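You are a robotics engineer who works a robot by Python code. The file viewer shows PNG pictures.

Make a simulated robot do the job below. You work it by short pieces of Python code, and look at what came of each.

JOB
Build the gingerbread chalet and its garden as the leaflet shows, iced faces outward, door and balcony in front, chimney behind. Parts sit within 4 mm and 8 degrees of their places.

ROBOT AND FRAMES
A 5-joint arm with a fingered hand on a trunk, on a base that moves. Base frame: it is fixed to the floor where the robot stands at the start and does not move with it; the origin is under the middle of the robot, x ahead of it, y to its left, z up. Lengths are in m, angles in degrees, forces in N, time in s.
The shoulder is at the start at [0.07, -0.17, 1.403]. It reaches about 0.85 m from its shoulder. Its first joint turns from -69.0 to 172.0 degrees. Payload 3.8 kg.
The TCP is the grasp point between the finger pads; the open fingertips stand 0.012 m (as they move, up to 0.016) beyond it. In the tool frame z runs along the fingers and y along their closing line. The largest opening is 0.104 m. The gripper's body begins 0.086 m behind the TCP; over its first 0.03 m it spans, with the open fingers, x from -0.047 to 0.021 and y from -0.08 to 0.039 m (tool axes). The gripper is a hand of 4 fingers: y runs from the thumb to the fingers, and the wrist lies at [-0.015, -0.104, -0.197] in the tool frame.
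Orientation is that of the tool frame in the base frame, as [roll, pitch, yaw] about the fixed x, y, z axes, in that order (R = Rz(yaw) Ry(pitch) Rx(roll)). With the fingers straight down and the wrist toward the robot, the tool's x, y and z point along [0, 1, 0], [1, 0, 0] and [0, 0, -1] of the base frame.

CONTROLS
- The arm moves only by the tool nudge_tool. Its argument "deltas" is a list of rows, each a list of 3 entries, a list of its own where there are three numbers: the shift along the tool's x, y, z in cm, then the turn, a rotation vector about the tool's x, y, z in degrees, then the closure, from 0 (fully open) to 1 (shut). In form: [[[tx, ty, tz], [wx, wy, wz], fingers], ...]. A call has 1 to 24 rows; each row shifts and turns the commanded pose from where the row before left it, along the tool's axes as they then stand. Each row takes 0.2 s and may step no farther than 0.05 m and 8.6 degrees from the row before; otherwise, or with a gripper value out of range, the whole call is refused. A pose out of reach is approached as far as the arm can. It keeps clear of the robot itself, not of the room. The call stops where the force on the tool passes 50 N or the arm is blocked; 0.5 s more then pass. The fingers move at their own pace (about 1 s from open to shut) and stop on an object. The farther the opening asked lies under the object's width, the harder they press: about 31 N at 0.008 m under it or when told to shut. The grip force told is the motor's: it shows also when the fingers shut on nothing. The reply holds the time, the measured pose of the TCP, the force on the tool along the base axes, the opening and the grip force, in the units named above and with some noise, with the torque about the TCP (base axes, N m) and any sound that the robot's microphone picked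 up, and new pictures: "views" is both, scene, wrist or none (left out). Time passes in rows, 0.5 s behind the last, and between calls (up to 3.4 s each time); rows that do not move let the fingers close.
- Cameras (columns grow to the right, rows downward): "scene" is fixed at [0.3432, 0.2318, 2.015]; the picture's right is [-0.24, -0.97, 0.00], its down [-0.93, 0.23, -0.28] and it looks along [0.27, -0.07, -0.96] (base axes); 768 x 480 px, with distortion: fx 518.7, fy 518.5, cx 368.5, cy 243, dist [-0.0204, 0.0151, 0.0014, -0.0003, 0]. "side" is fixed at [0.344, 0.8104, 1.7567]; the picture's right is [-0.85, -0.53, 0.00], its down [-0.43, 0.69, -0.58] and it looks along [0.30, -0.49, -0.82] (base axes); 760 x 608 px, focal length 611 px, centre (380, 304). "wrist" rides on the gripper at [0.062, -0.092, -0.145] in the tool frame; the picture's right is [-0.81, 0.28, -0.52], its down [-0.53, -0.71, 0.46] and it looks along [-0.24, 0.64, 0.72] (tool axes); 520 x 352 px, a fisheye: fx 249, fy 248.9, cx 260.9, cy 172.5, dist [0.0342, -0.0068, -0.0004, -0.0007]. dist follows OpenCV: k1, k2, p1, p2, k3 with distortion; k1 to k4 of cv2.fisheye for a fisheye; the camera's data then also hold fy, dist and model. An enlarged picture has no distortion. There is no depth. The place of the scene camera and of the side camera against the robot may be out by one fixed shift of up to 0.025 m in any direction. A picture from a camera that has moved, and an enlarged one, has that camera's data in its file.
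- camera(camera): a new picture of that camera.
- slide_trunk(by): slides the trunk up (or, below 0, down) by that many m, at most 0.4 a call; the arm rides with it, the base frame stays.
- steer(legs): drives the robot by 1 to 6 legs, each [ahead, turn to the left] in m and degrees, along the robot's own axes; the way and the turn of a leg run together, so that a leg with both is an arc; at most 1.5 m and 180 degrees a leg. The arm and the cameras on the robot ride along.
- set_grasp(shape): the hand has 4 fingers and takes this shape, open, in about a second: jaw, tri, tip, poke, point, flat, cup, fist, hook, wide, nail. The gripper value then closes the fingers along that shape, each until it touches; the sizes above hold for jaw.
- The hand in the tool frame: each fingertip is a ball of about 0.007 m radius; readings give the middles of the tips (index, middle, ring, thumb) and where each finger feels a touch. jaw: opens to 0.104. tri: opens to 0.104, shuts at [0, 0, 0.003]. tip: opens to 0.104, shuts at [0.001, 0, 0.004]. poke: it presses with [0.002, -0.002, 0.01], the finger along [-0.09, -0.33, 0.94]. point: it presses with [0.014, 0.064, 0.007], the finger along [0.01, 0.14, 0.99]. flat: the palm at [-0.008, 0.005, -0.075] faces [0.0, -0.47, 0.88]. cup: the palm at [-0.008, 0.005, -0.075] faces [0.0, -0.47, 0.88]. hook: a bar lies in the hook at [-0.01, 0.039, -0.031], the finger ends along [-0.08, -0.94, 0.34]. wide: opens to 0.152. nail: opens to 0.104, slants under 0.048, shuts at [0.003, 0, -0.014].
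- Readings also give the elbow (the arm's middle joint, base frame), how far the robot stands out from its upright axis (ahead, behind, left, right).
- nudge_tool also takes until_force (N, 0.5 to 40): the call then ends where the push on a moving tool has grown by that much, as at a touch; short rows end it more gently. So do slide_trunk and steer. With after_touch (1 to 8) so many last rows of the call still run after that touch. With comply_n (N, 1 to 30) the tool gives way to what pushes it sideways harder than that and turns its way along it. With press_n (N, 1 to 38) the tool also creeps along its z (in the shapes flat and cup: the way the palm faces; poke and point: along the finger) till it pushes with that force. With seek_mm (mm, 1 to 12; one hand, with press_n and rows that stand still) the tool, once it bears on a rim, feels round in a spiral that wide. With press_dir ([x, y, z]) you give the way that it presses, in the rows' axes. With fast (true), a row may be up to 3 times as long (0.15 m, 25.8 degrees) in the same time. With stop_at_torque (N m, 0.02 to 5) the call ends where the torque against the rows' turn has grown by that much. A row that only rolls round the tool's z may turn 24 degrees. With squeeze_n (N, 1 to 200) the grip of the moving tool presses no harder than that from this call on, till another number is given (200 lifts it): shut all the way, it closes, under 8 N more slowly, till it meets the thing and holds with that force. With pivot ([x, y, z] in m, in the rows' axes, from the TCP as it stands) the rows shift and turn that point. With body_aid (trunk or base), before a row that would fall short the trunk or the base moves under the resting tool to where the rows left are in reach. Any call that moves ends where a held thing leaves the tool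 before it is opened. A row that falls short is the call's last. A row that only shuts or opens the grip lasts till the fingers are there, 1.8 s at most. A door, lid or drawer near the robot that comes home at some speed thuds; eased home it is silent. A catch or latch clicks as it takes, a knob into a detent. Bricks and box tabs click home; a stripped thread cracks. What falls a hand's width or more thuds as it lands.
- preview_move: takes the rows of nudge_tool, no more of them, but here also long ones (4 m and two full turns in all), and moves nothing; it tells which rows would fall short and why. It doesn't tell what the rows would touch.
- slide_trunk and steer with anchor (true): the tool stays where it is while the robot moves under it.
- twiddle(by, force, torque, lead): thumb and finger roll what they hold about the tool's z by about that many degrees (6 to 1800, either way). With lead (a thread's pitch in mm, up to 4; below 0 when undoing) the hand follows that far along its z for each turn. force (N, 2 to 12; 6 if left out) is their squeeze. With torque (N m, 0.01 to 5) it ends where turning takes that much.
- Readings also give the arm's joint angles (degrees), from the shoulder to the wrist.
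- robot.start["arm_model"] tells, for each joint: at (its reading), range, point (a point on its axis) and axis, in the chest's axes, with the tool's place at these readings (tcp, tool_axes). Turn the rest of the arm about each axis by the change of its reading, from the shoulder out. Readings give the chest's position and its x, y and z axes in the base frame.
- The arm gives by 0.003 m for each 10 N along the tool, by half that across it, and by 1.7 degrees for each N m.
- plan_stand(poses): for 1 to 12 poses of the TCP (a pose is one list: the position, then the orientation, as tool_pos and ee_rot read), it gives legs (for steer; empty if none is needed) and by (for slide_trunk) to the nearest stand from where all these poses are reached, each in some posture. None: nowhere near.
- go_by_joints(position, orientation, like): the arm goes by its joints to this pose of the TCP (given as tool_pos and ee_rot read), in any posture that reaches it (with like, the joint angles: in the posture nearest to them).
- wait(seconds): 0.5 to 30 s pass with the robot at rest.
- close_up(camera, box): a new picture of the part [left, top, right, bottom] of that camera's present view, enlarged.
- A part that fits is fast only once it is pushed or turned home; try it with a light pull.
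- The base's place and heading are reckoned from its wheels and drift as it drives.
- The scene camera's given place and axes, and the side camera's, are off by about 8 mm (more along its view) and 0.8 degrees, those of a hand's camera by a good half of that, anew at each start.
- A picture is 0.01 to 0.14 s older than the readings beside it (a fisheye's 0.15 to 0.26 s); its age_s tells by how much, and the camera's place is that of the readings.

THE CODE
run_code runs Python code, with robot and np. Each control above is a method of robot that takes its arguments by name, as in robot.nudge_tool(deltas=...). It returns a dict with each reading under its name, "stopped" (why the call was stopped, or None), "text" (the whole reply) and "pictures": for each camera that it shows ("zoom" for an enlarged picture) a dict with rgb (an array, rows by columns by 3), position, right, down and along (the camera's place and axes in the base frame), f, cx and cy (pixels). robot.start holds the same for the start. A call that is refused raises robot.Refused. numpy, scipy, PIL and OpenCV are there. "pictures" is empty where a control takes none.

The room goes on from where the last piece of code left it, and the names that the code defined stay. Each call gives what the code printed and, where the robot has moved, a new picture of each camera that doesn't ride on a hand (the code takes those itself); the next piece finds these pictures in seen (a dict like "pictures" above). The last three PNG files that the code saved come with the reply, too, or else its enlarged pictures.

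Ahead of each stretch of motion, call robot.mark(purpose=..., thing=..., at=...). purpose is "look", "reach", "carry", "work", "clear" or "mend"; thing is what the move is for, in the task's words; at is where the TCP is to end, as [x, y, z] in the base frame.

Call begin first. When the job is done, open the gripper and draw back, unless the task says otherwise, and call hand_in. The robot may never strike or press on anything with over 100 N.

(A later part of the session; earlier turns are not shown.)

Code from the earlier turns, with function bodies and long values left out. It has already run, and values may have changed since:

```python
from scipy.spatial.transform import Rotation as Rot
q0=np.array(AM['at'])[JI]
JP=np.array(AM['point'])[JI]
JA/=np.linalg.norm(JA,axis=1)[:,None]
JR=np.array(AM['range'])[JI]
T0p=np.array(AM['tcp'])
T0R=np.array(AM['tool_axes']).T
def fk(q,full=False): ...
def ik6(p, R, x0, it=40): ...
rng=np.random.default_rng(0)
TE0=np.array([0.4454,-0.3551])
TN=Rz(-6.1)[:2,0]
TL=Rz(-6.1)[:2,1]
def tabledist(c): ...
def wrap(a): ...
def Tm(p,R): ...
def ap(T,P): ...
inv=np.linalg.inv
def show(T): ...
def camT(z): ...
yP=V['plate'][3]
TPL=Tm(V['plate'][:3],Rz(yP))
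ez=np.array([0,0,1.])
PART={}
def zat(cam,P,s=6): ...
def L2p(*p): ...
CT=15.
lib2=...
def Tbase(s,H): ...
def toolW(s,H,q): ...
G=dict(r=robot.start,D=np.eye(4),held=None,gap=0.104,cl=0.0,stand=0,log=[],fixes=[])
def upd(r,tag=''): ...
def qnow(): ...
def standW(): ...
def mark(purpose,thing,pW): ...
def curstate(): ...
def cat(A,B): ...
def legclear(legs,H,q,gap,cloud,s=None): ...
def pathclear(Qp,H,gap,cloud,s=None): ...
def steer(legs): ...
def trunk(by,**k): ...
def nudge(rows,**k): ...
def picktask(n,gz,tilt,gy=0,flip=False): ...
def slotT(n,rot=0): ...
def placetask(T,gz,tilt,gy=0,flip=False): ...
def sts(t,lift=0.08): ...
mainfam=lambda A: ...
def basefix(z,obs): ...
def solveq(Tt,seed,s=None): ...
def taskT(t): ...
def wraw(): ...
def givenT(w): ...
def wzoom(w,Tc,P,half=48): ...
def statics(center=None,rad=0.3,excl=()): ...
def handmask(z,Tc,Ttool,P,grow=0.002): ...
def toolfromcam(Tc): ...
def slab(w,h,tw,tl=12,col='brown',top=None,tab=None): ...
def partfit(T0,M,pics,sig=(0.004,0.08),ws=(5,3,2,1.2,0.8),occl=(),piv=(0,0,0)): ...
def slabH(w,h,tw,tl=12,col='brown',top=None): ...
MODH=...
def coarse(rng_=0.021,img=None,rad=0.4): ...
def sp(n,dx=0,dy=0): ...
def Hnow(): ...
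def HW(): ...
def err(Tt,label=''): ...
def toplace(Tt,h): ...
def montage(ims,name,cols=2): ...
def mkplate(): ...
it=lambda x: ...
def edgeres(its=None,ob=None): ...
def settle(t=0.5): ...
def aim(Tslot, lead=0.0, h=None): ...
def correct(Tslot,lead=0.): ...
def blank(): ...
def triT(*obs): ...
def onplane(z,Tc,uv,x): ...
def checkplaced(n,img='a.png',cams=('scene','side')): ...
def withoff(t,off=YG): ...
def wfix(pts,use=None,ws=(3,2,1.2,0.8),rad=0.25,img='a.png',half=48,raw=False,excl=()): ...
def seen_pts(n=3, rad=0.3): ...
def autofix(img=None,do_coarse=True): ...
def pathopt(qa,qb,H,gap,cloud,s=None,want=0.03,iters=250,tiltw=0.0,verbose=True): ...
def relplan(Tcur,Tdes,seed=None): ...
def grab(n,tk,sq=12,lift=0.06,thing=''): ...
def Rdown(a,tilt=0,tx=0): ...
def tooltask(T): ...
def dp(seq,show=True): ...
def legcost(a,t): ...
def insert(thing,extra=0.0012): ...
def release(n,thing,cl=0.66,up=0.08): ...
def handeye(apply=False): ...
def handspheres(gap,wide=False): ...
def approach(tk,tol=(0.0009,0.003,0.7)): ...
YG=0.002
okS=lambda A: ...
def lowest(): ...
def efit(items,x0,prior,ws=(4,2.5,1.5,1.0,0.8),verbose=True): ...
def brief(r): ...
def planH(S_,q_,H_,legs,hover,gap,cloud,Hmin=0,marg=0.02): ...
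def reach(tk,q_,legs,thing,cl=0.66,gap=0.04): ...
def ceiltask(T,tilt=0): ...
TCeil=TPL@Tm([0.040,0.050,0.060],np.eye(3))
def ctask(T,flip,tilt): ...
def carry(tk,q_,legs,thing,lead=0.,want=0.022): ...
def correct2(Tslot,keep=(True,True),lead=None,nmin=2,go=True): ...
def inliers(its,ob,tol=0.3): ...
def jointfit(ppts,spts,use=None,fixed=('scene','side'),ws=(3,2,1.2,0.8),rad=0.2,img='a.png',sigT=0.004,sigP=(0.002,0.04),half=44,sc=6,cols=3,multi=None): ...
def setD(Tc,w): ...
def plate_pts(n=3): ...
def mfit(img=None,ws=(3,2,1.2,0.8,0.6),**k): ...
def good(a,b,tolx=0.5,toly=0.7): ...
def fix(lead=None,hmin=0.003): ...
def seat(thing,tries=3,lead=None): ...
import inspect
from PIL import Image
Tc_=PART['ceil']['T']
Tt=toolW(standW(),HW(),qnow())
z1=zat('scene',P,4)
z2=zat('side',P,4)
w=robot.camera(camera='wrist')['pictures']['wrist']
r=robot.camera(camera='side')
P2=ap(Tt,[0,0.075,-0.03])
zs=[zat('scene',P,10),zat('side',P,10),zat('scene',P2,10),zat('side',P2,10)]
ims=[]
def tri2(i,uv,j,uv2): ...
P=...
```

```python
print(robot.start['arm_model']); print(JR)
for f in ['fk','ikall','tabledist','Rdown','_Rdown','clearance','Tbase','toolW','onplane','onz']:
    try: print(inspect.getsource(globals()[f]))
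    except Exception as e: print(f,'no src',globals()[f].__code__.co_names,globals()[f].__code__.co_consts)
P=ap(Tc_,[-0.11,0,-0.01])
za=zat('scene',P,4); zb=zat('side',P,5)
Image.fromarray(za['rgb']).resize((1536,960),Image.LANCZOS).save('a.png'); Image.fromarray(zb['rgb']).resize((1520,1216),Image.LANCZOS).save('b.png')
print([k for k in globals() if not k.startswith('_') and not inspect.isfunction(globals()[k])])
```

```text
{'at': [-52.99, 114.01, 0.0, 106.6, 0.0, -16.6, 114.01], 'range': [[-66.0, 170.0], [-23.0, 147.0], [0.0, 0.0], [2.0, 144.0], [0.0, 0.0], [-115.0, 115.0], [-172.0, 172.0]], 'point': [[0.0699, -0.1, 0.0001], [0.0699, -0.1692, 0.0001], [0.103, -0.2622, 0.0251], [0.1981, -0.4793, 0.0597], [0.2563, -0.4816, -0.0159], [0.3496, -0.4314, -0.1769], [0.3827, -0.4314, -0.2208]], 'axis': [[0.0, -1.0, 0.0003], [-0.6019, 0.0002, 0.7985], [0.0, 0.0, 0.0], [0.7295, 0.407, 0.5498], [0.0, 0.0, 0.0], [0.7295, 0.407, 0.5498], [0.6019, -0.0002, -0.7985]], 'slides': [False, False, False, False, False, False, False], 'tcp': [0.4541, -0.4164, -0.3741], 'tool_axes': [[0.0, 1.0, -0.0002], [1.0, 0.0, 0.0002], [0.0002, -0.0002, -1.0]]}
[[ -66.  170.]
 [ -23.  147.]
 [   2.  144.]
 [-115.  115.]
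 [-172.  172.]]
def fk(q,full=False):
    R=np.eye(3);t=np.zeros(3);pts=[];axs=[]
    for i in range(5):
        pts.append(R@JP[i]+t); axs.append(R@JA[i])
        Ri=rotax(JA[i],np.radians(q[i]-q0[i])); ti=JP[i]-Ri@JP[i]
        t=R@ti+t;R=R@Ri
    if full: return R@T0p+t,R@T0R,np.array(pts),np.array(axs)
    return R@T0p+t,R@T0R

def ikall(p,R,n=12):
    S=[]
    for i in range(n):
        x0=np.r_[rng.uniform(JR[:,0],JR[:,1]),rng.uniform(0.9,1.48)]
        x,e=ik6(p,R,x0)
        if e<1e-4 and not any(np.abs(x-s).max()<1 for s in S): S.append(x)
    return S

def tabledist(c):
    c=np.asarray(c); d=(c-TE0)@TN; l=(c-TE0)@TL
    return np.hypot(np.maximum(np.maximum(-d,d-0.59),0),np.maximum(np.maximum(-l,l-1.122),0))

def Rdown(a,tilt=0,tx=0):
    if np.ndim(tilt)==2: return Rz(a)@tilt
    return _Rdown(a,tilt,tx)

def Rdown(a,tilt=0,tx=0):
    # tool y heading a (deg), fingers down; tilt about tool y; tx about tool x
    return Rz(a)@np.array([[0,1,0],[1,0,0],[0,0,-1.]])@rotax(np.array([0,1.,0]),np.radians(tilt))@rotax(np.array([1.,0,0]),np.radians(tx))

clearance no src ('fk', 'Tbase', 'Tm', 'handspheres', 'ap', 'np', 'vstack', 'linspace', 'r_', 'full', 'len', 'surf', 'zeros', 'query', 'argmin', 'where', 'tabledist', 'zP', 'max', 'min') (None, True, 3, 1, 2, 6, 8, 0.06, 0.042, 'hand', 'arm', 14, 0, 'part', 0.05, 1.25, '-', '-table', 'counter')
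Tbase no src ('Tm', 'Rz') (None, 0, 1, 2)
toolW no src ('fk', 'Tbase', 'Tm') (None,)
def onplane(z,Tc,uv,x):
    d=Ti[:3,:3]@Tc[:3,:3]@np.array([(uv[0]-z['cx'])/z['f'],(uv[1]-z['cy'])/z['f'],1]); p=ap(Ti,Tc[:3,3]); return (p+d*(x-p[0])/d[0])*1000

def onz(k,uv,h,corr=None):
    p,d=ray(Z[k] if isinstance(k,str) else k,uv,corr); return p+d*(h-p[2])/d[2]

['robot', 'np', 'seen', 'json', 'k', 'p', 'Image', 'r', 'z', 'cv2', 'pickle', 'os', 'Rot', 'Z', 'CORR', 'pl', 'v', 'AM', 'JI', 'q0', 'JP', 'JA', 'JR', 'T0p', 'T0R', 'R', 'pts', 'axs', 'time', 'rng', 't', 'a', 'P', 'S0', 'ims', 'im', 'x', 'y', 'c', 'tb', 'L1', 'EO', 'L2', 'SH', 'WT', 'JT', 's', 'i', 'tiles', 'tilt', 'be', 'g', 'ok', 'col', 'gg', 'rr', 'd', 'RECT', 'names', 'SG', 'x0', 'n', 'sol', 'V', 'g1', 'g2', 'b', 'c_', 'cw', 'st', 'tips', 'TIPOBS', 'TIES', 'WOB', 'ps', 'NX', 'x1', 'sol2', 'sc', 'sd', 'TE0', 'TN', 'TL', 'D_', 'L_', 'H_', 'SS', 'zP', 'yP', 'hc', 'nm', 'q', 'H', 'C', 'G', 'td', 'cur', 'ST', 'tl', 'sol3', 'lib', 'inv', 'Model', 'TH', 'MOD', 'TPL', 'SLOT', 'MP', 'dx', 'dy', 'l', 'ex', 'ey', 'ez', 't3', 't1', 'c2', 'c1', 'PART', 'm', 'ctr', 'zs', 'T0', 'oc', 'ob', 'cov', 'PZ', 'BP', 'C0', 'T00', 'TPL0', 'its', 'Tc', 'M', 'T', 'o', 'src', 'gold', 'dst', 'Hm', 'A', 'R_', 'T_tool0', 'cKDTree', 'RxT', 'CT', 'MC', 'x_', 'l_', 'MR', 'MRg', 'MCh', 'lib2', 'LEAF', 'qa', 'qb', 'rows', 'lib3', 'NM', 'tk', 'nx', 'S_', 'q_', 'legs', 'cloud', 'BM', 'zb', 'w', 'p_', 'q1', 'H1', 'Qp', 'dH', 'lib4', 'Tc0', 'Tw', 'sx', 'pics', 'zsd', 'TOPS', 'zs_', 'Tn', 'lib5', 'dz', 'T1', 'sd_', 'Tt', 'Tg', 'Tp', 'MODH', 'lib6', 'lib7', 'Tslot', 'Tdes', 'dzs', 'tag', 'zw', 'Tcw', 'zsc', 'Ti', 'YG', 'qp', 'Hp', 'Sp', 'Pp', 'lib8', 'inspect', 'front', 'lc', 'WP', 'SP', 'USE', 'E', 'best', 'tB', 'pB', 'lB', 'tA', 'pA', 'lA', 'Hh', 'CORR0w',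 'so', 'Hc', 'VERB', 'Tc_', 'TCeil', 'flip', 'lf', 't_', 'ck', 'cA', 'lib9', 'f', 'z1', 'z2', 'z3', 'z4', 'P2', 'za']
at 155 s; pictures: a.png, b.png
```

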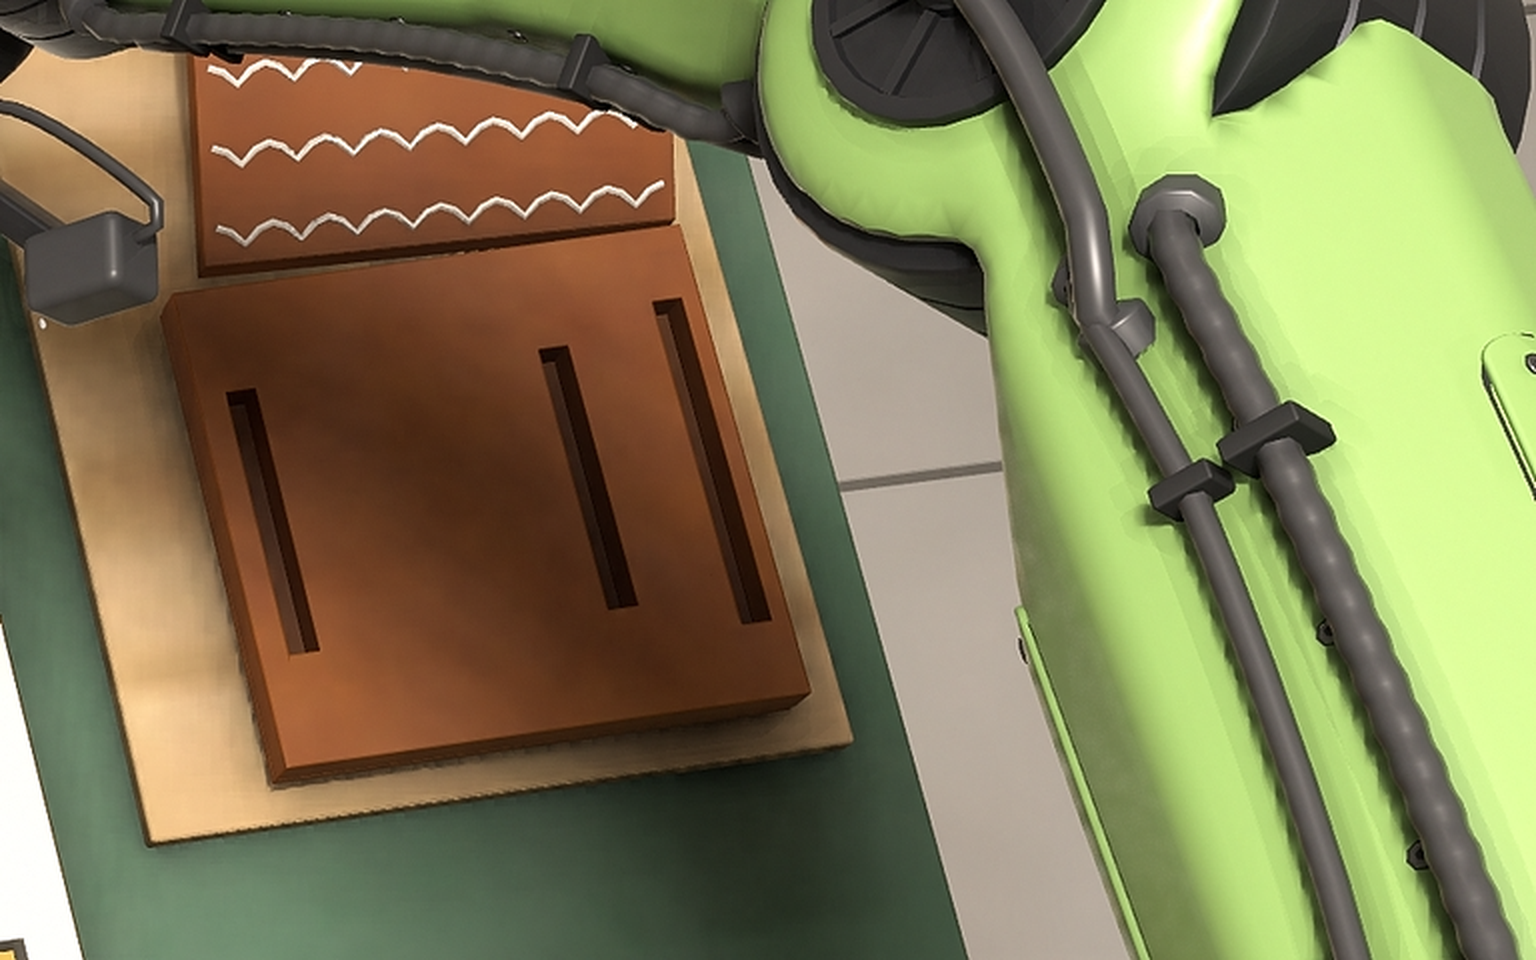

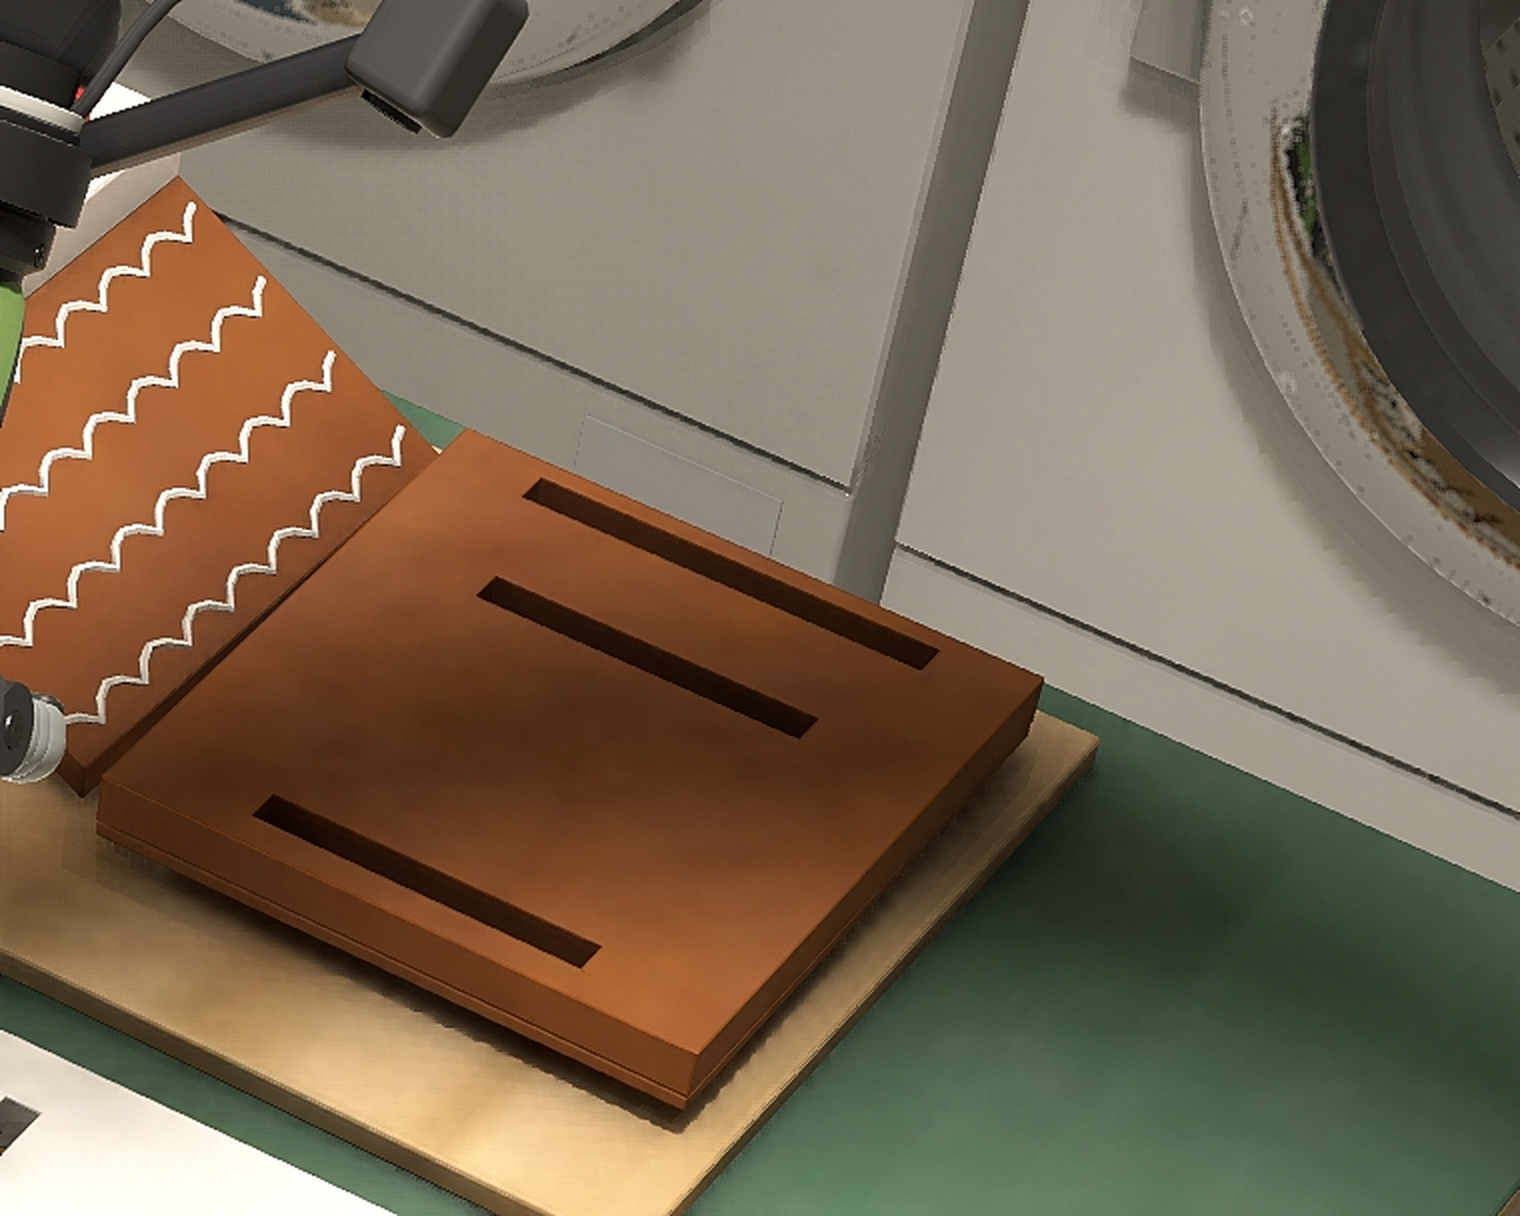

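```python
def rayz(z,uv,h):
    T=camT(z); d=T[:3,:3]@np.array([(uv[0]-z['cx'])/z['f'],(uv[1]-z['cy'])/z['f'],1]); p=T[:3,3]; return p+d*(h-p[2])/d[2]
Pc=triT((za,camT(za),(425.8,370.8)),(zb,camT(zb),(548.8,368.8))); print('tray corner',Pc,ap(inv(Tc_),Pc)*1000)
Pc2=triT((za,camT(za),(404.5,346.8)),(zb,camT(zb),(521.5,338.8))); print('ceil corner',Pc2,ap(inv(Tc_),Pc2)*1000)
for uv in [(852,742),(690,150),(147,843)]: print('tray',ap(inv(Tc_),rayz(za,np.array(uv)/2-0.25,0.8599))*1000)
for uv in [(750,160),(968,958)]: print('table',ap(inv(Tc_),rayz(za,np.array(uv)/2-0.25,0.852))*1000)
for uv in [(1045,686),(1518,891)]: print('table side',ap(inv(Tc_),rayz(zb,np.array(uv)/2-0.25,0.852))*1000)
print(TE0,TN,TL)
# orientation study
def Rpalm(a,phi,up=True):
    # approach heading a, tool z pitched up by phi; up=True: fingers below (tool y down)
    f=np.array([np.cos(np.radians(a)),np.sin(np.radians(a)),0]); p=np.radians(phi)
    z=f*np.cos(p)+ez*np.sin(p); y=f*np.sin(p)-ez*np.cos(p)
    if not up: y=-y
    return np.c_[np.cross(y,z),y,z]
def family(R0,n=1500):
    out=[]
    for i in range(n):
        q=rng.uniform(JR[:,0],JR[:,1])
        for k in range(25):
            p,R,pts,ax=fk(q,True); 
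            # want R^T ez = R0^T ez
            v=R@(R0.T@ez); e=np.cross(v,ez)
            if np.linalg.norm(v-ez)<1e-4: break
            J=np.cross(ax,v).T; q=np.clip(q+np.degrees(np.clip(np.linalg.lstsq(J,ez-v,rcond=1e-3)[0],-0.4,0.4)),JR[:,0],JR[:,1])
        else: continue
        Rr=R@R0.T; out.append(np.r_[q,p,np.degrees(np.arctan2(Rr[1,0],Rr[0,0]))])
    return np.array(out)
import time; t0=time.time()
F=family(Rpalm(0,10,True),2500); print(len(F),time.time()-t0)
ok=(F[:,7]>-0.55)&(F[:,7]<0.1)&(np.hypot(F[:,5],F[:,6])>0.45)
F2=F[ok]; print(len(F2))
np.set_printoptions(linewidth=200,suppress=True,precision=2)
print(F2[np.argsort(F2[:,8])][::max(1,len(F2)//50)])
```

```text
tray corner [ 0.584  -0.3547  0.858 ] [-113.3513   83.6095   -9.1034]
ceil corner [ 0.5952 -0.3353  0.8827] [-92.9439  74.2966  15.6056]
tray [-112.3885   84.2545   -7.1644]
tray [-114.2004 -106.6712   -7.5849]
tray [97.1661 84.2929 -6.8481]
table [-135.4544 -104.1798  -15.5116]
table [-131.9278  150.6409  -14.9486]
table side [-130.1558   62.7881  -15.1382]
table side [-130.1374  179.7247  -14.8823]
[ 0.4454 -0.3551] [ 0.9943 -0.1063] [0.1063 0.9943]
2194 7.191248178482056
1050
[[  26.68   31.27   25.37 -115.    -31.38    0.2    -0.47   -0.48 -179.77]
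 [ -65.56   15.35   52.99  -49.47   -7.07   -0.51   -0.36   -0.5  -162.75]
 [  19.38   68.97   41.61 -102.77  -81.2     0.13   -0.8    -0.2  -149.64]
 [  -8.64   41.84   64.41 -105.72  -47.75    0.1    -0.6    -0.47 -145.78]
 [ -17.75   43.52   67.84  -97.04  -47.41    0.07   -0.63   -0.48 -137.58]
 [ -66.     41.06    2.      7.56  -17.45   -0.51   -0.72   -0.27 -133.37]
 [ 169.79  127.9    94.36  -66.85  119.33   -0.42   -0.6    -0.22 -128.22]
 [ 170.    126.07   22.23    2.47  116.67   -0.23   -0.83   -0.4  -124.48]
 [  45.03   89.99   44.58  -84.51 -127.51    0.1    -0.91    0.08 -120.59]
 [ 170.    122.91    2.     16.17  111.86   -0.11   -0.88   -0.4  -116.44]
 [ 101.51  116.94    2.    -24.21  168.48   -0.3    -0.92   -0.11 -112.12]
 [  82.66  103.94    2.    -31.02 -172.     -0.16   -0.97   -0.04 -107.7 ]
 [ 170.    119.08   24.16  -17.27  104.94   -0.16   -0.91   -0.34 -103.1 ]
 [  70.38   87.91   21.58  -49.66 -157.87    0.08   -0.99    0.02  -98.24]
 [ 158.7   116.55   63.19  -69.59  110.68   -0.29   -0.82   -0.18  -93.7 ]
 [ 148.96  113.62   36.89  -50.41  118.22   -0.22   -0.92   -0.18  -90.04]
 [   4.29   62.69    9.63   -7.35  -95.98    0.14   -0.94   -0.35  -85.23]
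 [ 142.89  107.34   56.57  -79.55  121.3    -0.2    -0.88   -0.04  -80.58]
 [ 140.97  104.74   78.38 -104.45  122.52   -0.2    -0.79    0.04  -77.2 ]
 [  27.76   58.07   18.69  -17.   -122.54    0.35   -0.9    -0.31  -72.2 ]
 [ 139.66   98.7     2.    -35.6   122.27    0.07   -0.99   -0.13  -67.55]
 [  68.57   55.95   56.01  -72.08 -160.13    0.51   -0.8     0.06  -63.34]
 [ -27.1    75.39   37.29   -0.13  -75.2     0.25   -0.92   -0.28  -59.95]
 [  49.08   47.      2.     -2.56 -147.46    0.51   -0.81   -0.34  -55.17]
 [ 170.    116.63   16.63  -54.83   81.2     0.06   -0.9    -0.33  -52.06]
 [ 140.62   87.88   50.08  -98.31  119.91    0.04   -0.88    0.09  -48.36]
 [ -25.02   77.16   95.09  -44.81  -82.54    0.46   -0.66   -0.27  -44.38]
 [ -42.39  102.78  129.66  -75.16  -53.93    0.45   -0.49   -0.22  -39.47]
 [  39.41   32.59   91.39  -75.63 -152.14    0.67   -0.5    -0.11  -35.58]
 [  50.35   29.13   78.15  -70.78 -159.58    0.72   -0.5    -0.07  -32.82]
 [ -31.38   91.7    38.52   24.84  -73.28    0.41   -0.87   -0.15  -30.21]
 [ -66.    144.94   33.24   14.61  -15.19    0.76   -0.62   -0.02  -25.65]
 [  56.66   20.42   22.05  -17.96 -167.55    0.8    -0.48   -0.29  -22.99]
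 [ -53.02  147.    109.01  -48.02  -21.56    0.64   -0.4    -0.18  -17.26]
 [ -27.39   89.32  103.25  -24.02  -85.12    0.55   -0.53   -0.22  -12.11]
 [  28.08    8.06   56.25  -21.79 -172.      0.74   -0.28   -0.41   -7.46]
 [ -29.8   147.    101.51  -14.83  -32.01    0.68   -0.36    0.     -2.04]
 [ -18.     -7.5    81.88   -0.96  172.      0.45   -0.13   -0.55    1.32]
 [   8.45   -7.97   57.33   -3.14  171.16    0.61   -0.09   -0.54    5.22]
 [  29.09   -8.17   81.44  -47.99  172.      0.75   -0.1    -0.28    7.65]
 [  41.63   -9.57   84.44  -63.69  172.      0.77   -0.08   -0.16   10.04]
 [ -17.63  130.66  144.    -38.94  -54.21    0.52   -0.23   -0.06   12.77]
 [ -34.79   65.21   64.5    41.46 -123.19    0.39   -0.57   -0.39   16.26]
 [ -19.49  115.2    49.51   61.17  -73.17    0.56   -0.6     0.08   21.  ]
 [ -20.42  111.2   119.87   -6.81  -78.65    0.57   -0.3    -0.09   24.18]
 [ -31.3    86.97   71.3    43.24 -106.74    0.5    -0.54   -0.24   27.73]
 [   2.97  132.12  144.     -7.08  -56.21    0.46   -0.15    0.03   37.44]
 [ -37.11   94.04   23.9   112.93 -116.78    0.32   -0.61   -0.1    54.72]
 [ -41.37  -23.      5.47  -23.39   19.21   -0.48    0.18   -0.52  155.34]
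 [  47.75   30.06    2.   -115.    -22.22    0.27   -0.42   -0.42  167.32]]
at 155 s; pictures: none, as the robot has not moved
```

```python
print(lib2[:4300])
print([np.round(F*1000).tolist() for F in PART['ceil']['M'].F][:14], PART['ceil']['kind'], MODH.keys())
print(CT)
for n in PART: print(n,PART[n]['kind'],PART[n]['where'],show(inv(TPL)@PART[n]['T']))
```

```text
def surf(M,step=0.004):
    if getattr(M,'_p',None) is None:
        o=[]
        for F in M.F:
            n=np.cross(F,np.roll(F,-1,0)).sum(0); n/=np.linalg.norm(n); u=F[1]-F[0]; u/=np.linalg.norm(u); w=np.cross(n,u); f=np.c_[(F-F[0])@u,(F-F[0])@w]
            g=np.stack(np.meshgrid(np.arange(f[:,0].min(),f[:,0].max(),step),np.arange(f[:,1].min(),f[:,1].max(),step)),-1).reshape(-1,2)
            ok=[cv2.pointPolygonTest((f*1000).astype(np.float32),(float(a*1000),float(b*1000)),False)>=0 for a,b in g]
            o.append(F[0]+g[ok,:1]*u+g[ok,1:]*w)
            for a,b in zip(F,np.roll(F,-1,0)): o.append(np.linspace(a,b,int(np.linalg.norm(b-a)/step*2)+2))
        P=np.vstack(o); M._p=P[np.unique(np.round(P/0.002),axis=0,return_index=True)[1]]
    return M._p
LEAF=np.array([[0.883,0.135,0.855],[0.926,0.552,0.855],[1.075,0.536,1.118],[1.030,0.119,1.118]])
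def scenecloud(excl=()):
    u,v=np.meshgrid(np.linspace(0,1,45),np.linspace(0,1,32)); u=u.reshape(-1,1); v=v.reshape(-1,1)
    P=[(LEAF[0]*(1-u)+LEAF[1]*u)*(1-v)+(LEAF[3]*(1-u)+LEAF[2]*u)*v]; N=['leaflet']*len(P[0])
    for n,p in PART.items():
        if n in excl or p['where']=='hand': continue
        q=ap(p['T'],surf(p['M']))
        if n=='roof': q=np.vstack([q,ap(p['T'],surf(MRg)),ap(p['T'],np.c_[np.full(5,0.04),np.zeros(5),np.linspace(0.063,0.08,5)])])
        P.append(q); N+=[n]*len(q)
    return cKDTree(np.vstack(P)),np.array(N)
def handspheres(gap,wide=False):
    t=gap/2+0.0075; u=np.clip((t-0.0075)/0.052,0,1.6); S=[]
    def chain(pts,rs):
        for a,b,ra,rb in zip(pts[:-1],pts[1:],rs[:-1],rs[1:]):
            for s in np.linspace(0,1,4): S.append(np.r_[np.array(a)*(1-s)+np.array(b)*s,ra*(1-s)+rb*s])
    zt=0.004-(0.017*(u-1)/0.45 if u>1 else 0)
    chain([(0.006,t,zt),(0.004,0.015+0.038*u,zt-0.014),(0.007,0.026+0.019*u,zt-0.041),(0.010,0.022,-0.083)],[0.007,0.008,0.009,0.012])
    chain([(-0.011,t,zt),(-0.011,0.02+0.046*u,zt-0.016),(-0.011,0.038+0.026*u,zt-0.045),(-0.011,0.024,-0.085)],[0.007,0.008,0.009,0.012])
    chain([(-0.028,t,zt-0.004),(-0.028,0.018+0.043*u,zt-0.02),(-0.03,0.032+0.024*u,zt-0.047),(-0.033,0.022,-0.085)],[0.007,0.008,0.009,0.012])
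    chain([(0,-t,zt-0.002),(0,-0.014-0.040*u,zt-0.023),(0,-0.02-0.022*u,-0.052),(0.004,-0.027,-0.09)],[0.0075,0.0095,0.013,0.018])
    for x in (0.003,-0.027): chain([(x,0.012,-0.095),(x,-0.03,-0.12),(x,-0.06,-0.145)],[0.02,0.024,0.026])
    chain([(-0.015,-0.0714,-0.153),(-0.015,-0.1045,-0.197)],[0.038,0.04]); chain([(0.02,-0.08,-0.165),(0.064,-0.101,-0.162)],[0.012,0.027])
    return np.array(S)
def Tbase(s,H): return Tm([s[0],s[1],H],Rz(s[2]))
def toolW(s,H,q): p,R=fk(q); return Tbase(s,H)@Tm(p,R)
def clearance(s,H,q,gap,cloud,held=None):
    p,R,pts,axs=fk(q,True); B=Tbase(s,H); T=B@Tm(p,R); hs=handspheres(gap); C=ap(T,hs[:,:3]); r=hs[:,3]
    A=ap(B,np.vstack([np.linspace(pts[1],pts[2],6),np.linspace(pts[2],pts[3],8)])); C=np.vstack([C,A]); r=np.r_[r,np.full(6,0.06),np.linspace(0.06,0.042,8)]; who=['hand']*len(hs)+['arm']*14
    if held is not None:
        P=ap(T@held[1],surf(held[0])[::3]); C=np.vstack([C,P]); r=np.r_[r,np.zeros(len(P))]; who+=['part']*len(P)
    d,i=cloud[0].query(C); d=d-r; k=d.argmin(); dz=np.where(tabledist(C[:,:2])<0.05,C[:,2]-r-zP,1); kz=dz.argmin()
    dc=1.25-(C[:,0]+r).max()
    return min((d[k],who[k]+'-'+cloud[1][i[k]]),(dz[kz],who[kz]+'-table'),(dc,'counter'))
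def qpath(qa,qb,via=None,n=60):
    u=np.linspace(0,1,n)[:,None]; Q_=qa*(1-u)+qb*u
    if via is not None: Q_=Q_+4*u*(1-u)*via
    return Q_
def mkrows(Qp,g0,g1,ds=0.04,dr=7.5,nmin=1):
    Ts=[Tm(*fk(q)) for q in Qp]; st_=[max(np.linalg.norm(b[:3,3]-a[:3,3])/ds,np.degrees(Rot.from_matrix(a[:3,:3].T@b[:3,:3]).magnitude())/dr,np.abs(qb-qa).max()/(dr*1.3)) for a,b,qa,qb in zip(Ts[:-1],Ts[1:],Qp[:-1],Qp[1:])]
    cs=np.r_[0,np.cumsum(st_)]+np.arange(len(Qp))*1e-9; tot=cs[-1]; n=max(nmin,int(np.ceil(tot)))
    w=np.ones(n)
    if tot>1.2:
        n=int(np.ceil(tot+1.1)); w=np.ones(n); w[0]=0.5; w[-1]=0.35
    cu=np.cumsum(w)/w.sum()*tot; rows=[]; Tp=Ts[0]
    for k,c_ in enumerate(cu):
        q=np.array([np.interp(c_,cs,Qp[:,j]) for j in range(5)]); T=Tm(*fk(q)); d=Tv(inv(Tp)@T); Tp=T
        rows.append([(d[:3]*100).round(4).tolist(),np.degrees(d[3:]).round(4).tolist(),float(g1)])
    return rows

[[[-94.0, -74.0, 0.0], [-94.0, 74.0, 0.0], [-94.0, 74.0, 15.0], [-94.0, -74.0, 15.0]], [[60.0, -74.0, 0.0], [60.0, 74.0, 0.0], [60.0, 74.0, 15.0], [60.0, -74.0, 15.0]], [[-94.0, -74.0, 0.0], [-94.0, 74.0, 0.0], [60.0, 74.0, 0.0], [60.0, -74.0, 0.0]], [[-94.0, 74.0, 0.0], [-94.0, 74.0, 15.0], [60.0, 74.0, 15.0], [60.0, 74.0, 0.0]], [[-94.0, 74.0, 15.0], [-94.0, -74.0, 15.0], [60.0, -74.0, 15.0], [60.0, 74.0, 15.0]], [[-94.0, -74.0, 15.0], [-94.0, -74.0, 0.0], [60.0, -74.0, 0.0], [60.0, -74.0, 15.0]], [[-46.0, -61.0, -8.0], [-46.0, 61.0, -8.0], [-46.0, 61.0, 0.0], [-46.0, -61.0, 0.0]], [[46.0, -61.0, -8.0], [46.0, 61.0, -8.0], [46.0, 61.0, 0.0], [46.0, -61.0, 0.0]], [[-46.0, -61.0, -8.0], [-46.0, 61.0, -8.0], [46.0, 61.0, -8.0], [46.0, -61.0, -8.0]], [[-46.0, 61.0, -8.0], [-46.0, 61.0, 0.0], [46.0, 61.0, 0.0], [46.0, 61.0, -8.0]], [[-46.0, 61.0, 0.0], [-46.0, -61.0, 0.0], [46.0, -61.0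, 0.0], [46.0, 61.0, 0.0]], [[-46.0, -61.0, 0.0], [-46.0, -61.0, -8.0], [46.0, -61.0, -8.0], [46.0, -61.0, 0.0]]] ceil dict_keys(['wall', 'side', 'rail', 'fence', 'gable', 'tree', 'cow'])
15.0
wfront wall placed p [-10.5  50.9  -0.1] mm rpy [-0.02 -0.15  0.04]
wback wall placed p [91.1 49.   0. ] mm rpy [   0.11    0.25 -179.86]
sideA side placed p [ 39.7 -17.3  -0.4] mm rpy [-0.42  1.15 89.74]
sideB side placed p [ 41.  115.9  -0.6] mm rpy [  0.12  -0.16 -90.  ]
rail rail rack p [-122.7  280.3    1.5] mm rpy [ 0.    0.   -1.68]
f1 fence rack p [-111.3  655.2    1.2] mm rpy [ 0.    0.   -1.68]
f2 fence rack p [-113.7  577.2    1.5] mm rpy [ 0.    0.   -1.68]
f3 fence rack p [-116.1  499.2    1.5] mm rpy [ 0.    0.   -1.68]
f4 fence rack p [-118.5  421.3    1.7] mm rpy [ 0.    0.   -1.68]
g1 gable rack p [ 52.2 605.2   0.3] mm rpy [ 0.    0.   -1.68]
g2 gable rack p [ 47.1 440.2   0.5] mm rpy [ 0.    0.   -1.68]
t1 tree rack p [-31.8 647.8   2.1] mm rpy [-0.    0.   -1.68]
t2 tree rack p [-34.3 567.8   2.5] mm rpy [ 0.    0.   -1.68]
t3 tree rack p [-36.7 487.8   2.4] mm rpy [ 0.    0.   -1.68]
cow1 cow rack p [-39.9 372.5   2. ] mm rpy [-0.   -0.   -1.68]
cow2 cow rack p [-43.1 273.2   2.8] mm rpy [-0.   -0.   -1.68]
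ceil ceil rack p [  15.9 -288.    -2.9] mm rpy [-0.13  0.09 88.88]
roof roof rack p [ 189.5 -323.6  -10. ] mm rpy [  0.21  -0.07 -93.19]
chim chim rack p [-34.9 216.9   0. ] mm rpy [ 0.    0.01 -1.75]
at 155 s; pictures: none, as the robot has not moved
```

```python
lib10='''
def vrot(a,t):
    K=np.array([[0,-a[2],a[1]],[a[2],0,-a[0]],[-a[1],a[0],0]]); return np.eye(3)+np.sin(t)[:,None,None]*K+(1-np.cos(t))[:,None,None]*(K@K)
def vfk(Q):
    N=len(Q); R=np.tile(np.eye(3),(N,1,1)); t=np.zeros((N,3)); pts=[];axs=[]
    for i in range(5):
        pts.append(R@JP[i]+t); axs.append(R@JA[i]); Ri=vrot(JA[i]/np.linalg.norm(JA[i]),np.radians(Q[:,i]-q0[i])); ti=JP[i]-Ri@JP[i]
        t=np.einsum('nij,nj->ni',R,ti)+t; R=R@Ri
    return R@T0p+t,R@T0R,np.stack(pts,1),np.stack(axs,1)
def vfamily(R0,n=60000,lo=None,hi=None):
    lo=JR[:,0] if lo is None else lo; hi=JR[:,1] if hi is None else hi
    Q=rng.uniform(lo,hi,(n,5)); u=R0.T@ez
    for k in range(12):
        p,R,pts,ax=vfk(Q); v=R@u; J=np.cross(ax,v[:,None]).transpose(0,2,1)
        d=np.einsum('nji,nj->ni',J,np.linalg.solve(J@J.transpose(0,2,1)+1e-3*np.eye(3),(ez-v)[...,None])[...,0]); Q=Q+np.degrees(np.clip(d,-0.5,0.5))
    p,R,pts,ax=vfk(Q); ok=(np.linalg.norm(R@u-ez,axis=1)<1e-3)&(Q>JR[:,0]+4).all(1)&(Q<JR[:,1]-4).all(1)
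    Q,p,R,pts,ax=Q[ok],p[ok],R[ok],pts[ok],ax[ok]; Rr=R@R0.T
    J=np.zeros((len(Q),6,6)); J[:,:3,:5]=np.cross(ax,p[:,None]-pts).transpose(0,2,1); J[:,3:,:5]=ax.transpose(0,2,1); J[:,2,5]=1; Ji=np.linalg.inv(J)
    dq=np.degrees(np.abs(Ji[:,:5,0])*0.015+np.abs(Ji[:,:5,1])*0.015+np.abs(Ji[:,:5,5])*0.04)
    return dict(q=Q,p=p,yaw=np.degrees(np.arctan2(Rr[:,1,0],Rr[:,0,0])),pts=pts,dq=dq,g=np.hypot(Ji[:,5,0],Ji[:,5,1]),ga=np.abs(Ji[:,5,5])*np.pi/180)
def famstates(F,p,a,lift=0.08,nmax=1200,free=None):
    h=a-F['yaw']; c,s=np.cos(np.radians(h)),np.sin(np.radians(h)); P=F['p']
    S=np.c_[p[0]-(c*P[:,0]-s*P[:,1]),p[1]-(s*P[:,0]+c*P[:,1]),wrap(h)]; H=p[2]-P[:,2]; td=tabledist(S[:,:2])
    m=(np.minimum(F['q']-JR[:,0],JR[:,1]-F['q'])-F['dq']).min(1)
    ok=(td>0.355)&(td<0.62)&(H<1.485-lift)&(H>0.95)&(m>2)&(S[:,0]>-0.1)&(S[:,1]>-0.98)&(S[:,0]<0.85)&(S[:,1]<0.9)&(F['pts'][:,2,2]+H>0.98)&(F['pts'][:,3,2]+H>0.93)
    ok&=(np.hypot(*F['pts'][:,3,:2].T)>0.33)&(np.hypot(*P[:,:2].T)>0.42)&(F['pts'][:,2,1]<-0.2)
    C=1.5*F['g']**2+(F['ga']/0.004)**2+np.maximum(0,10-m)**2*0.04+np.maximum(0,0.40-td)*25+(F['dq'].max(1)/15)**2
    ii=np.where(ok)[0]
    if len(ii): ii=ii[C[ii]<C[ii].min()+4]
    if len(ii)>nmax: ii=rng.choice(ii,nmax,replace=False)
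    return dict(S=S[ii],q=F['q'][ii],H=H[ii],C=C[ii],G=F['g'][ii],p=np.asarray(p),a=a,tilt=0)
def Tgrip(phi,psi=0,xg=-0.067):
    # tool pose in the ceiling's frame: fingers under at xg, thumb on top
    R=Rpalm(psi,phi); d=np.array([np.cos(np.radians(psi)),np.sin(np.radians(psi)),0]); c=np.array([xg,(xg+0.012)*np.tan(np.radians(psi)),0.0075])-d*0.0145*np.tan(np.radians(phi))
    return Tm(c-R@[-0.001,-0.002,0.004],R)
'''
exec(lib10)
t0=time.time(); FP=vfamily(Rpalm(0,14),150000); print(len(FP['q']),time.time()-t0)
Tc2=Tc_@Tm([-0.080,0,0],np.eye(3))
for psi in (-30,-15,0,15,30):
    Tg_=Tgrip(14,psi); A=famstates(FP,(Tc2@Tg_)[:3,3],84.4+psi,lift=0.12); B=famstates(FP,(TCeil@Tg_)[:3,3],yP+psi,lift=0.04)
    print('psi',psi,len(A['S']),len(B['S']))
    if len(A['S']) and len(B['S']): dp([curstate(),A,B,sts(withoff(picktask('g2',0.036,0),YG))])
```

```text
56516 6.787592887878418
psi -30 0 1200
psi -15 0 1200
psi 0 0 1200
psi 15 0 1200
psi 30 0 1200
at 155 s; pictures: none, as the robot has not moved
```

```python
lib10=lib10.replace("&(F['pts'][:,2,2]+H>0.98)&(F['pts'][:,3,2]+H>0.93)","&(F['pts'][:,2,2]+H>0.9)")
exec(lib10)
print(show(Tc2@Tgrip(14,0)))
for psi in (-30,-15,0,15,30):
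    Tg_=Tgrip(14,psi); A=famstates(FP,(Tc2@Tg_)[:3,3],84.4+psi,lift=0.12); B=famstates(FP,(TCeil@Tg_)[:3,3],yP+psi,lift=0.04)
    print('psi',psi,len(A['S']),len(B['S']))
    if len(A['S']) and len(B['S']): dp([curstate(),A,B,sts(withoff(picktask('g2',0.036,0),YG))])
```

```text
p [ 664.2 -403.4  871.9] mm rpy [-76.09  -0.13  -5.6 ]
psi -30 905 1200
total 31.9
   [ 0.03 -0.25 41.5 ] q [ -33.   51.   66.   39. -135.] H 1.33 C 2.3 G 0.74 d 0.43 a 54 [[-0.1049, -45.79]]
   [ -0.09   0.15 100.86] q [-30.  44.  33. -55. -41.] H 1.44 C 1.2 G 0.39 d 0.58 a -34 [[0.0, 69.16], [0.419, -9.79]]
   [ 0.15  0.85 40.  ] q [-56.  77.  70.  -7. 116.] H 1.40 C 1.4 G 0.90 d 0.42 a -6 [[0.7719, -59.25]]
psi -15 947 1200
total 31.7
   [ 0.02 -0.34 58.53] q [ -32.   50.   46.   57. -135.] H 1.34 C 2.5 G 0.75 d 0.43 a 69 [[-0.1945, -28.95]]
   [ -0.09  -0.03 109.15] q [-34.  48.  44. -59. -42.] H 1.41 C 0.9 G 0.26 d 0.57 a -19 [[0.0, 50.49], [0.3276, 0.13]]
   [ 0.15  0.85 40.  ] q [-56.  77.  70.  -7. 116.] H 1.40 C 1.4 G 0.90 d 0.42 a -6 [[0.9742, -68.91]]
psi 0 1119 1200
total 31.8
   [ 0.03 -0.52 75.95] q [ -30.   50.   40.   60. -134.] H 1.34 C 2.7 G 0.83 d 0.45 a 84 [[-0.3662, -10.05]]
   [ -0.01  -0.24 117.56] q [-35.  52.  61. -72. -45.] H 1.39 C 0.6 G 0.22 d 0.47 a -4 [[0.2874, 39.95]]
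   [ 0.17  0.76 40.  ] q [-59.  82.  89. -25. 121.] H 1.40 C 2.0 G 0.76 d 0.39 a -6 [[1.0952, -75.88]]
psi 15 1121 1200
total 33.6
   [ 0.07 -0.57 90.4 ] q [ -31.   48.   19.   82. -136.] H 1.33 C 3.3 G 1.07 d 0.43 a 99 [[-0.4113, 0.0]]
   [  0.01  -0.4  129.24] q [-34.  55.  49. -57. -47.] H 1.38 C 0.7 G 0.31 d 0.44 a 11 [[0.1825, 37.69]]
   [ 0.18  0.82 36.  ] q [-57.  81.  83. -17. 116.] H 1.40 C 1.5 G 0.79 d 0.39 a -6 [[1.3748, -92.09]]
psi 30 1057 1200
total 35.8
   [ 0.15 -0.67 94.78] q [ -38.   53.   40.   73. -137.] H 1.31 C 2.5 G 0.80 d 0.43 a 114 [[0.0, 13.93], [-0.517, -6.91]]
   [  0.07  -0.5  131.56] q [-46.  63.  66. -60. -42.] H 1.34 C 1.0 G 0.13 d 0.40 a 26 [[0.1886, 36.22]]
   [ 0.15  0.82 40.  ] q [-58.  80.  76. -12. 119.] H 1.39 C 1.6 G 0.82 d 0.42 a -6 [[1.4684, -89.73]]
at 155 s; pictures: none, as the robot has not moved
```

```python
lib11='''
def wik(pW,RW,q,s,H,pt=(0,0,0),w=(1,1,1),it=40):
    # joints at a fixed trunk height: tool point pt goes to pW exactly, the orientation as near as the weights (world axes) allow
    B=Tbase(s,H); q=np.array(q,float); pt=np.array(pt,float); W=np.diag(w) if np.ndim(w)==1 else np.array(w)
    for k in range(it):
        p,R,pts,ax=fk(q,True); P=ap(B,p+R@pt); pts=ap(B,pts); ax=ax@B[:3,:3].T; eo=Rot.from_matrix(RW@(B[:3,:3]@R).T).as_rotvec()
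        e=np.r_[(pW-P)*300,W@eo]; J=np.vstack([np.cross(ax,P-pts).T*300,W@ax.T]); d=np.linalg.solve(J.T@J+1e-4*np.eye(5),J.T@e); m=np.abs(d).max()
        q=np.clip(q+np.degrees(d*min(1,0.3/(m+1e-12))),JR[:,0],JR[:,1])
        if m<1e-5: break
    return q,np.degrees(eo),np.linalg.norm(pW-P)
def ikW(T,s,seed):
    L=inv(Tbase(s,0))@T; x,e=ik6(L[:3,3],L[:3,:3],np.r_[seed,1.35]); return x[:5],x[5],e
def Tgrip(phi,xt=-0.084):
    # thumb ball in the balcony slot, fingers under the slab
    R=Rpalm(0,phi); c=np.array([xt+0.01375*np.tan(np.radians(phi)),0,0.00675]); return Tm(c-R@[0,-0.002,0.004],R)
'''
exec(lib11)
print([(t,l.get('fingertips'),l.get('finger_gap'),l.get('grip_force'),l.get('touch')) for t,l in G['log'] if l.get('shape')=='tri'][-6:])
PHI=16; FP=vfamily(Rpalm(0,PHI),200000); Tg_=Tgrip(PHI); Tc2=Tc_@Tm([-0.070,0,0],np.eye(3))
A=famstates(FP,(Tc2@Tg_)[:3,3],84.4,lift=0.11,nmax=900); B=famstates(FP,(TCeil@Tg_)[:3,3],yP,lift=0.04)
tipW=np.array([-0.011,0.082,-0.012]); Rp=Rdown(84.4,0,9); pm=ap(Tc_,[0.032,0,0.0065]); Tpm=Tm(pm-Rp@tipW,Rp)
ok=[];PU=[]
for S,q,H in zip(A['S'],A['q'],A['H']):
    qm,Hm,e=ikW(Tpm,S,[-45,85,70,10,100]); c=99
    if e<1e-4 and Hm<1.43:
        qa,ea,da=wik(ap(Tc_,[0.080,0,0.0065]),Rp,qm,S,Hm,tipW,(1,1,10)); qb,eb,db=wik(ap(Tc_,[-0.003,0,0.0065]),Rp,qm,S,Hm,tipW,(1,1,10))
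        mm=min(np.minimum(x-JR[:,0],JR[:,1]-x).min() for x in (qa,qb))
        if max(da,db)<1e-3 and mm>6: c=(np.linalg.norm(ea)/6)**2+(np.linalg.norm(eb)/6)**2+np.abs(qb-q).max()/80
    PU.append((c,qm,Hm))
c=np.array([p[0] for p in PU]); print((c<99).sum(),np.sort(c)[:10]); A2=dict(A); A2['C']=A['C']+c
tot,idx=dp([curstate(),A2,B,sts(withoff(picktask('g2',0.036,0),YG))]); print(PU[idx[1]])
```

```text
[('wait', [[0.0083, 0.0079, 0.0042], [-0.0084, 0.0077, 0.0039], [-0.0248, -0.0038, -0.0663], [-0.0007, -0.01, 0.0034]], 0.0008, 11.9, [[0.0081, 0.0031, 0.0043], [-0.0094, 0.0026, 0.0038], None, [-0.0008, -0.005, 0.0039]]), ('nudge', [[0.0083, 0.0079, 0.0042], [-0.0084, 0.0077, 0.0039], [-0.0248, -0.0038, -0.0663], [-0.0007, -0.01, 0.0034]], 0.001, 12.5, [[0.0082, 0.0032, 0.004], [-0.0091, 0.0026, 0.004], None, [-0.0012, -0.005, 0.0029]]), ('wait', [[0.0083, 0.0079, 0.0042], [-0.0084, 0.0077, 0.0039], [-0.0248, -0.0038, -0.0663], [-0.0007, -0.01, 0.0034]], 0.001, 12.2, [[0.0087, 0.0041, 0.0037], [-0.0082, 0.003, 0.0045], None, [-0.0008, -0.0056, 0.0025]]), ('trunk', [[0.0083, 0.0079, 0.0042], [-0.0084, 0.0077, 0.0039], [-0.0248, -0.0038, -0.0663], [-0.0007, -0.01, 0.0034]], 0.001, 11.9, [[0.0077, 0.0034, 0.0041], [-0.0085, 0.0034, 0.0037], None, [-0.0011, -0.0048, 0.0028]]), ('nudge', [[0.0087, 0.024, 0.0036], [-0.0086, 0.0239, 0.0038], [-0.0243, -0.0064, -0.0558], [-0.0005, -0.0269, 0.0031]], 0.036, 0.0, None), ('trunk', [[0.0087, 0.024, 0.0036], [-0.0086, 0.0239, 0.0038], [-0.0243, -0.0064, -0.0558], [-0.0005, -0.0269, 0.0031]], 0.036, 0.0, None)]
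41 [3.68 3.93 4.17 4.18 4.24 4.28 4.29 4.31 4.34 4.35]
total 40.0
   [-0.03 -0.52 58.49] q [ -30.   74.   71.   44. -117.] H 1.17 C 9.0 G 1.31 d 0.50 a 84 [[-0.3768, -27.31]]
   [ -0.01  -0.23 116.34] q [-37.  54.  68. -77. -44.] H 1.37 C 0.6 G 0.23 d 0.47 a -4 [[0.2922, 56.17]]
   [ 0.12  0.8  48.  ] q [-58.  76.  69.  -9. 122.] H 1.40 C 2.0 G 0.92 d 0.45 a -6 [[1.1013, -66.9]]
(np.float64(4.815998864813296), array([-53.83, 131.28,  68.79,  37.07, 109.17]), np.float64(1.1311294757682773))
at 155 s; pictures: none, as the robot has not moved
```

```python
def Tgrip(phi,xt=-0.074):
    R=Rpalm(0,phi); c=np.array([xt+0.0124*np.tan(np.radians(phi)),0,0.0075]); return Tm(c-R@[0,-0.0012,0.004],R)
PHI=13; FP=vfamily(Rpalm(0,PHI),200000); Tg_=Tgrip(PHI); DEL=0.077; Tc2=Tc_@Tm([-DEL,0,0],np.eye(3))
A=famstates(FP,(Tc2@Tg_)[:3,3],84.4,lift=0.11,nmax=900); B=famstates(FP,(TCeil@Tg_)[:3,3],yP,lift=0.04)
FQ=vfamily(Rdown(0,0,9),100000,lo=np.array([-66,30,10,-60,30.]),hi=np.array([10,147,144,90,172.]))
Pst=famstates(FQ,Tpm[:3,3],84.4,lift=0.06,nmax=500); c=[]
for S,qm,Hm in zip(Pst['S'],Pst['q'],Pst['H']):
    qa,ea,da=wik(ap(Tc_,[0.080,0,0.0065]),Rp,qm,S,Hm,tipW,(1,1,10)); qb,eb,db=wik(ap(Tc_,[-0.010,0,0.0065]),Rp,qm,S,Hm,tipW,(1,1,10))
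    mm=min(np.minimum(x-JR[:,0],JR[:,1]-x).min() for x in (qa,qb))
    c.append((np.linalg.norm(ea)/6)**2+(np.linalg.norm(eb)/6)**2 if max(da,db)<1e-3 and mm>6 else 99)
Pst['C']=Pst['C']+np.array(c); print(np.sort(c)[:10])
tot,idx=dp([curstate(),Pst,A,B,sts(withoff(picktask('g2',0.036,0),YG))]); print(c[idx[1]])
# one-stand variant over all pick stands, other tilts
A0=famstates(FP,(Tc2@Tg_)[:3,3],84.4,lift=0.11,nmax=900)
for tl in (-12,12,24):
    Rq=Rdown(84.4,tl,9); Tq=Tm(pm-Rq@tipW,Rq); cc=[]
    for S,q,H in zip(A0['S'],A0['q'],A0['H']):
        qm,Hm,e=ikW(Tq,S,[-45,85,70,10,100]); c_=99
        if e<1e-4 and Hm<1.43:
            qa,ea,da=wik(ap(Tc_,[0.080,0,0.0065]),Rq,qm,S,Hm,tipW,(1,1,10)); qb,eb,db=wik(ap(Tc_,[-0.01,0,0.0065]),Rq,qm,S,Hm,tipW,(1,1,10))
            mm=min(np.minimum(x-JR[:,0],JR[:,1]-x).min() for x in (qa,qb))
            if max(da,db)<1e-3 and mm>6: c_=(np.linalg.norm(ea)/6)**2+(np.linalg.norm(eb)/6)**2+abs(Hm-H)*6
        cc.append(c_)
    A2=dict(A0); A2['C']=A0['C']+np.array(cc); print(tl,(np.array(cc)<99).sum()); dp([curstate(),A2,B,sts(withoff(picktask('g2',0.036,0),YG))])
```

```text
[0.03 0.03 0.03 0.03 0.03 0.04 0.05 0.05 0.05 0.05]
total 38.9
   [ 0.02 -0.38 95.89] q [-59.  60.  47.  37.  70.] H 1.41 C 2.6 G 0.90 d 0.43 a 84 [[-0.2329, -23.07], [0.0, 31.2]]
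   [ 0.01 -0.56 77.27] q [ -29.   52.   45.   53. -131.] H 1.33 C 3.0 G 0.90 d 0.48 a 84 [[-0.1838, -16.58]]
   [ -0.04  -0.25 118.77] q [-29.  52.  49. -63. -49.] H 1.40 C 0.6 G 0.34 d 0.49 a -4 [[0.321, 39.99]]
   [ 0.15  0.82 40.  ] q [-58.  80.  76. -12. 119.] H 1.39 C 1.6 G 0.82 d 0.42 a -6 [[1.1798, -77.25]]
0.3803315476060903
-12 17
total 38.7
   [ 0.01 -0.34 46.17] q [ -38.   78.   69.   57. -123.] H 1.18 C 6.2 G 1.08 d 0.43 a 84 [[-0.1984, -29.4], [0.0, -12.19]]
   [  0.02  -0.26 123.43] q [-33.  48.  56. -70. -43.] H 1.42 C 0.8 G 0.18 d 0.43 a -4 [[0.0944, 76.1]]
   [ 0.17  0.76 40.  ] q [-59.  82.  89. -25. 121.] H 1.40 C 2.0 G 0.76 d 0.39 a -6 [[1.1244, -83.23]]
12 162
total 36.1
   [-0.   -0.54 70.31] q [ -32.   60.   58.   47. -127.] H 1.28 C 6.5 G 0.94 d 0.49 a 84 [[-0.3964, -17.39]]
   [ -0.03  -0.2  118.72] q [-40.  50.  58. -65. -40.] H 1.41 C 1.0 G 0.05 d 0.49 a -4 [[0.3613, 48.36]]
   [ 0.18  0.82 36.  ] q [-57.  81.  83. -17. 116.] H 1.40 C 1.5 G 0.79 d 0.39 a -6 [[1.1266, -80.71]]
24 212
total 34.2
   [ 0.02 -0.45 70.28] q [ -34.   54.   44.   62. -133.] H 1.32 C 5.1 G 0.84 d 0.44 a 84 [[-0.3029, -15.81]]
   [ -0.01  -0.22 122.76] q [-37.  48.  53. -65. -41.] H 1.42 C 1.0 G 0.10 d 0.47 a -4 [[0.2403, 51.52]]
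   [ 0.18  0.85 36.  ] q [-55.  78.  77. -12. 113.] H 1.40 C 1.4 G 0.87 d 0.39 a -6 [[1.1983, -85.7]]
at 155 s; pictures: none, as the robot has not moved
```

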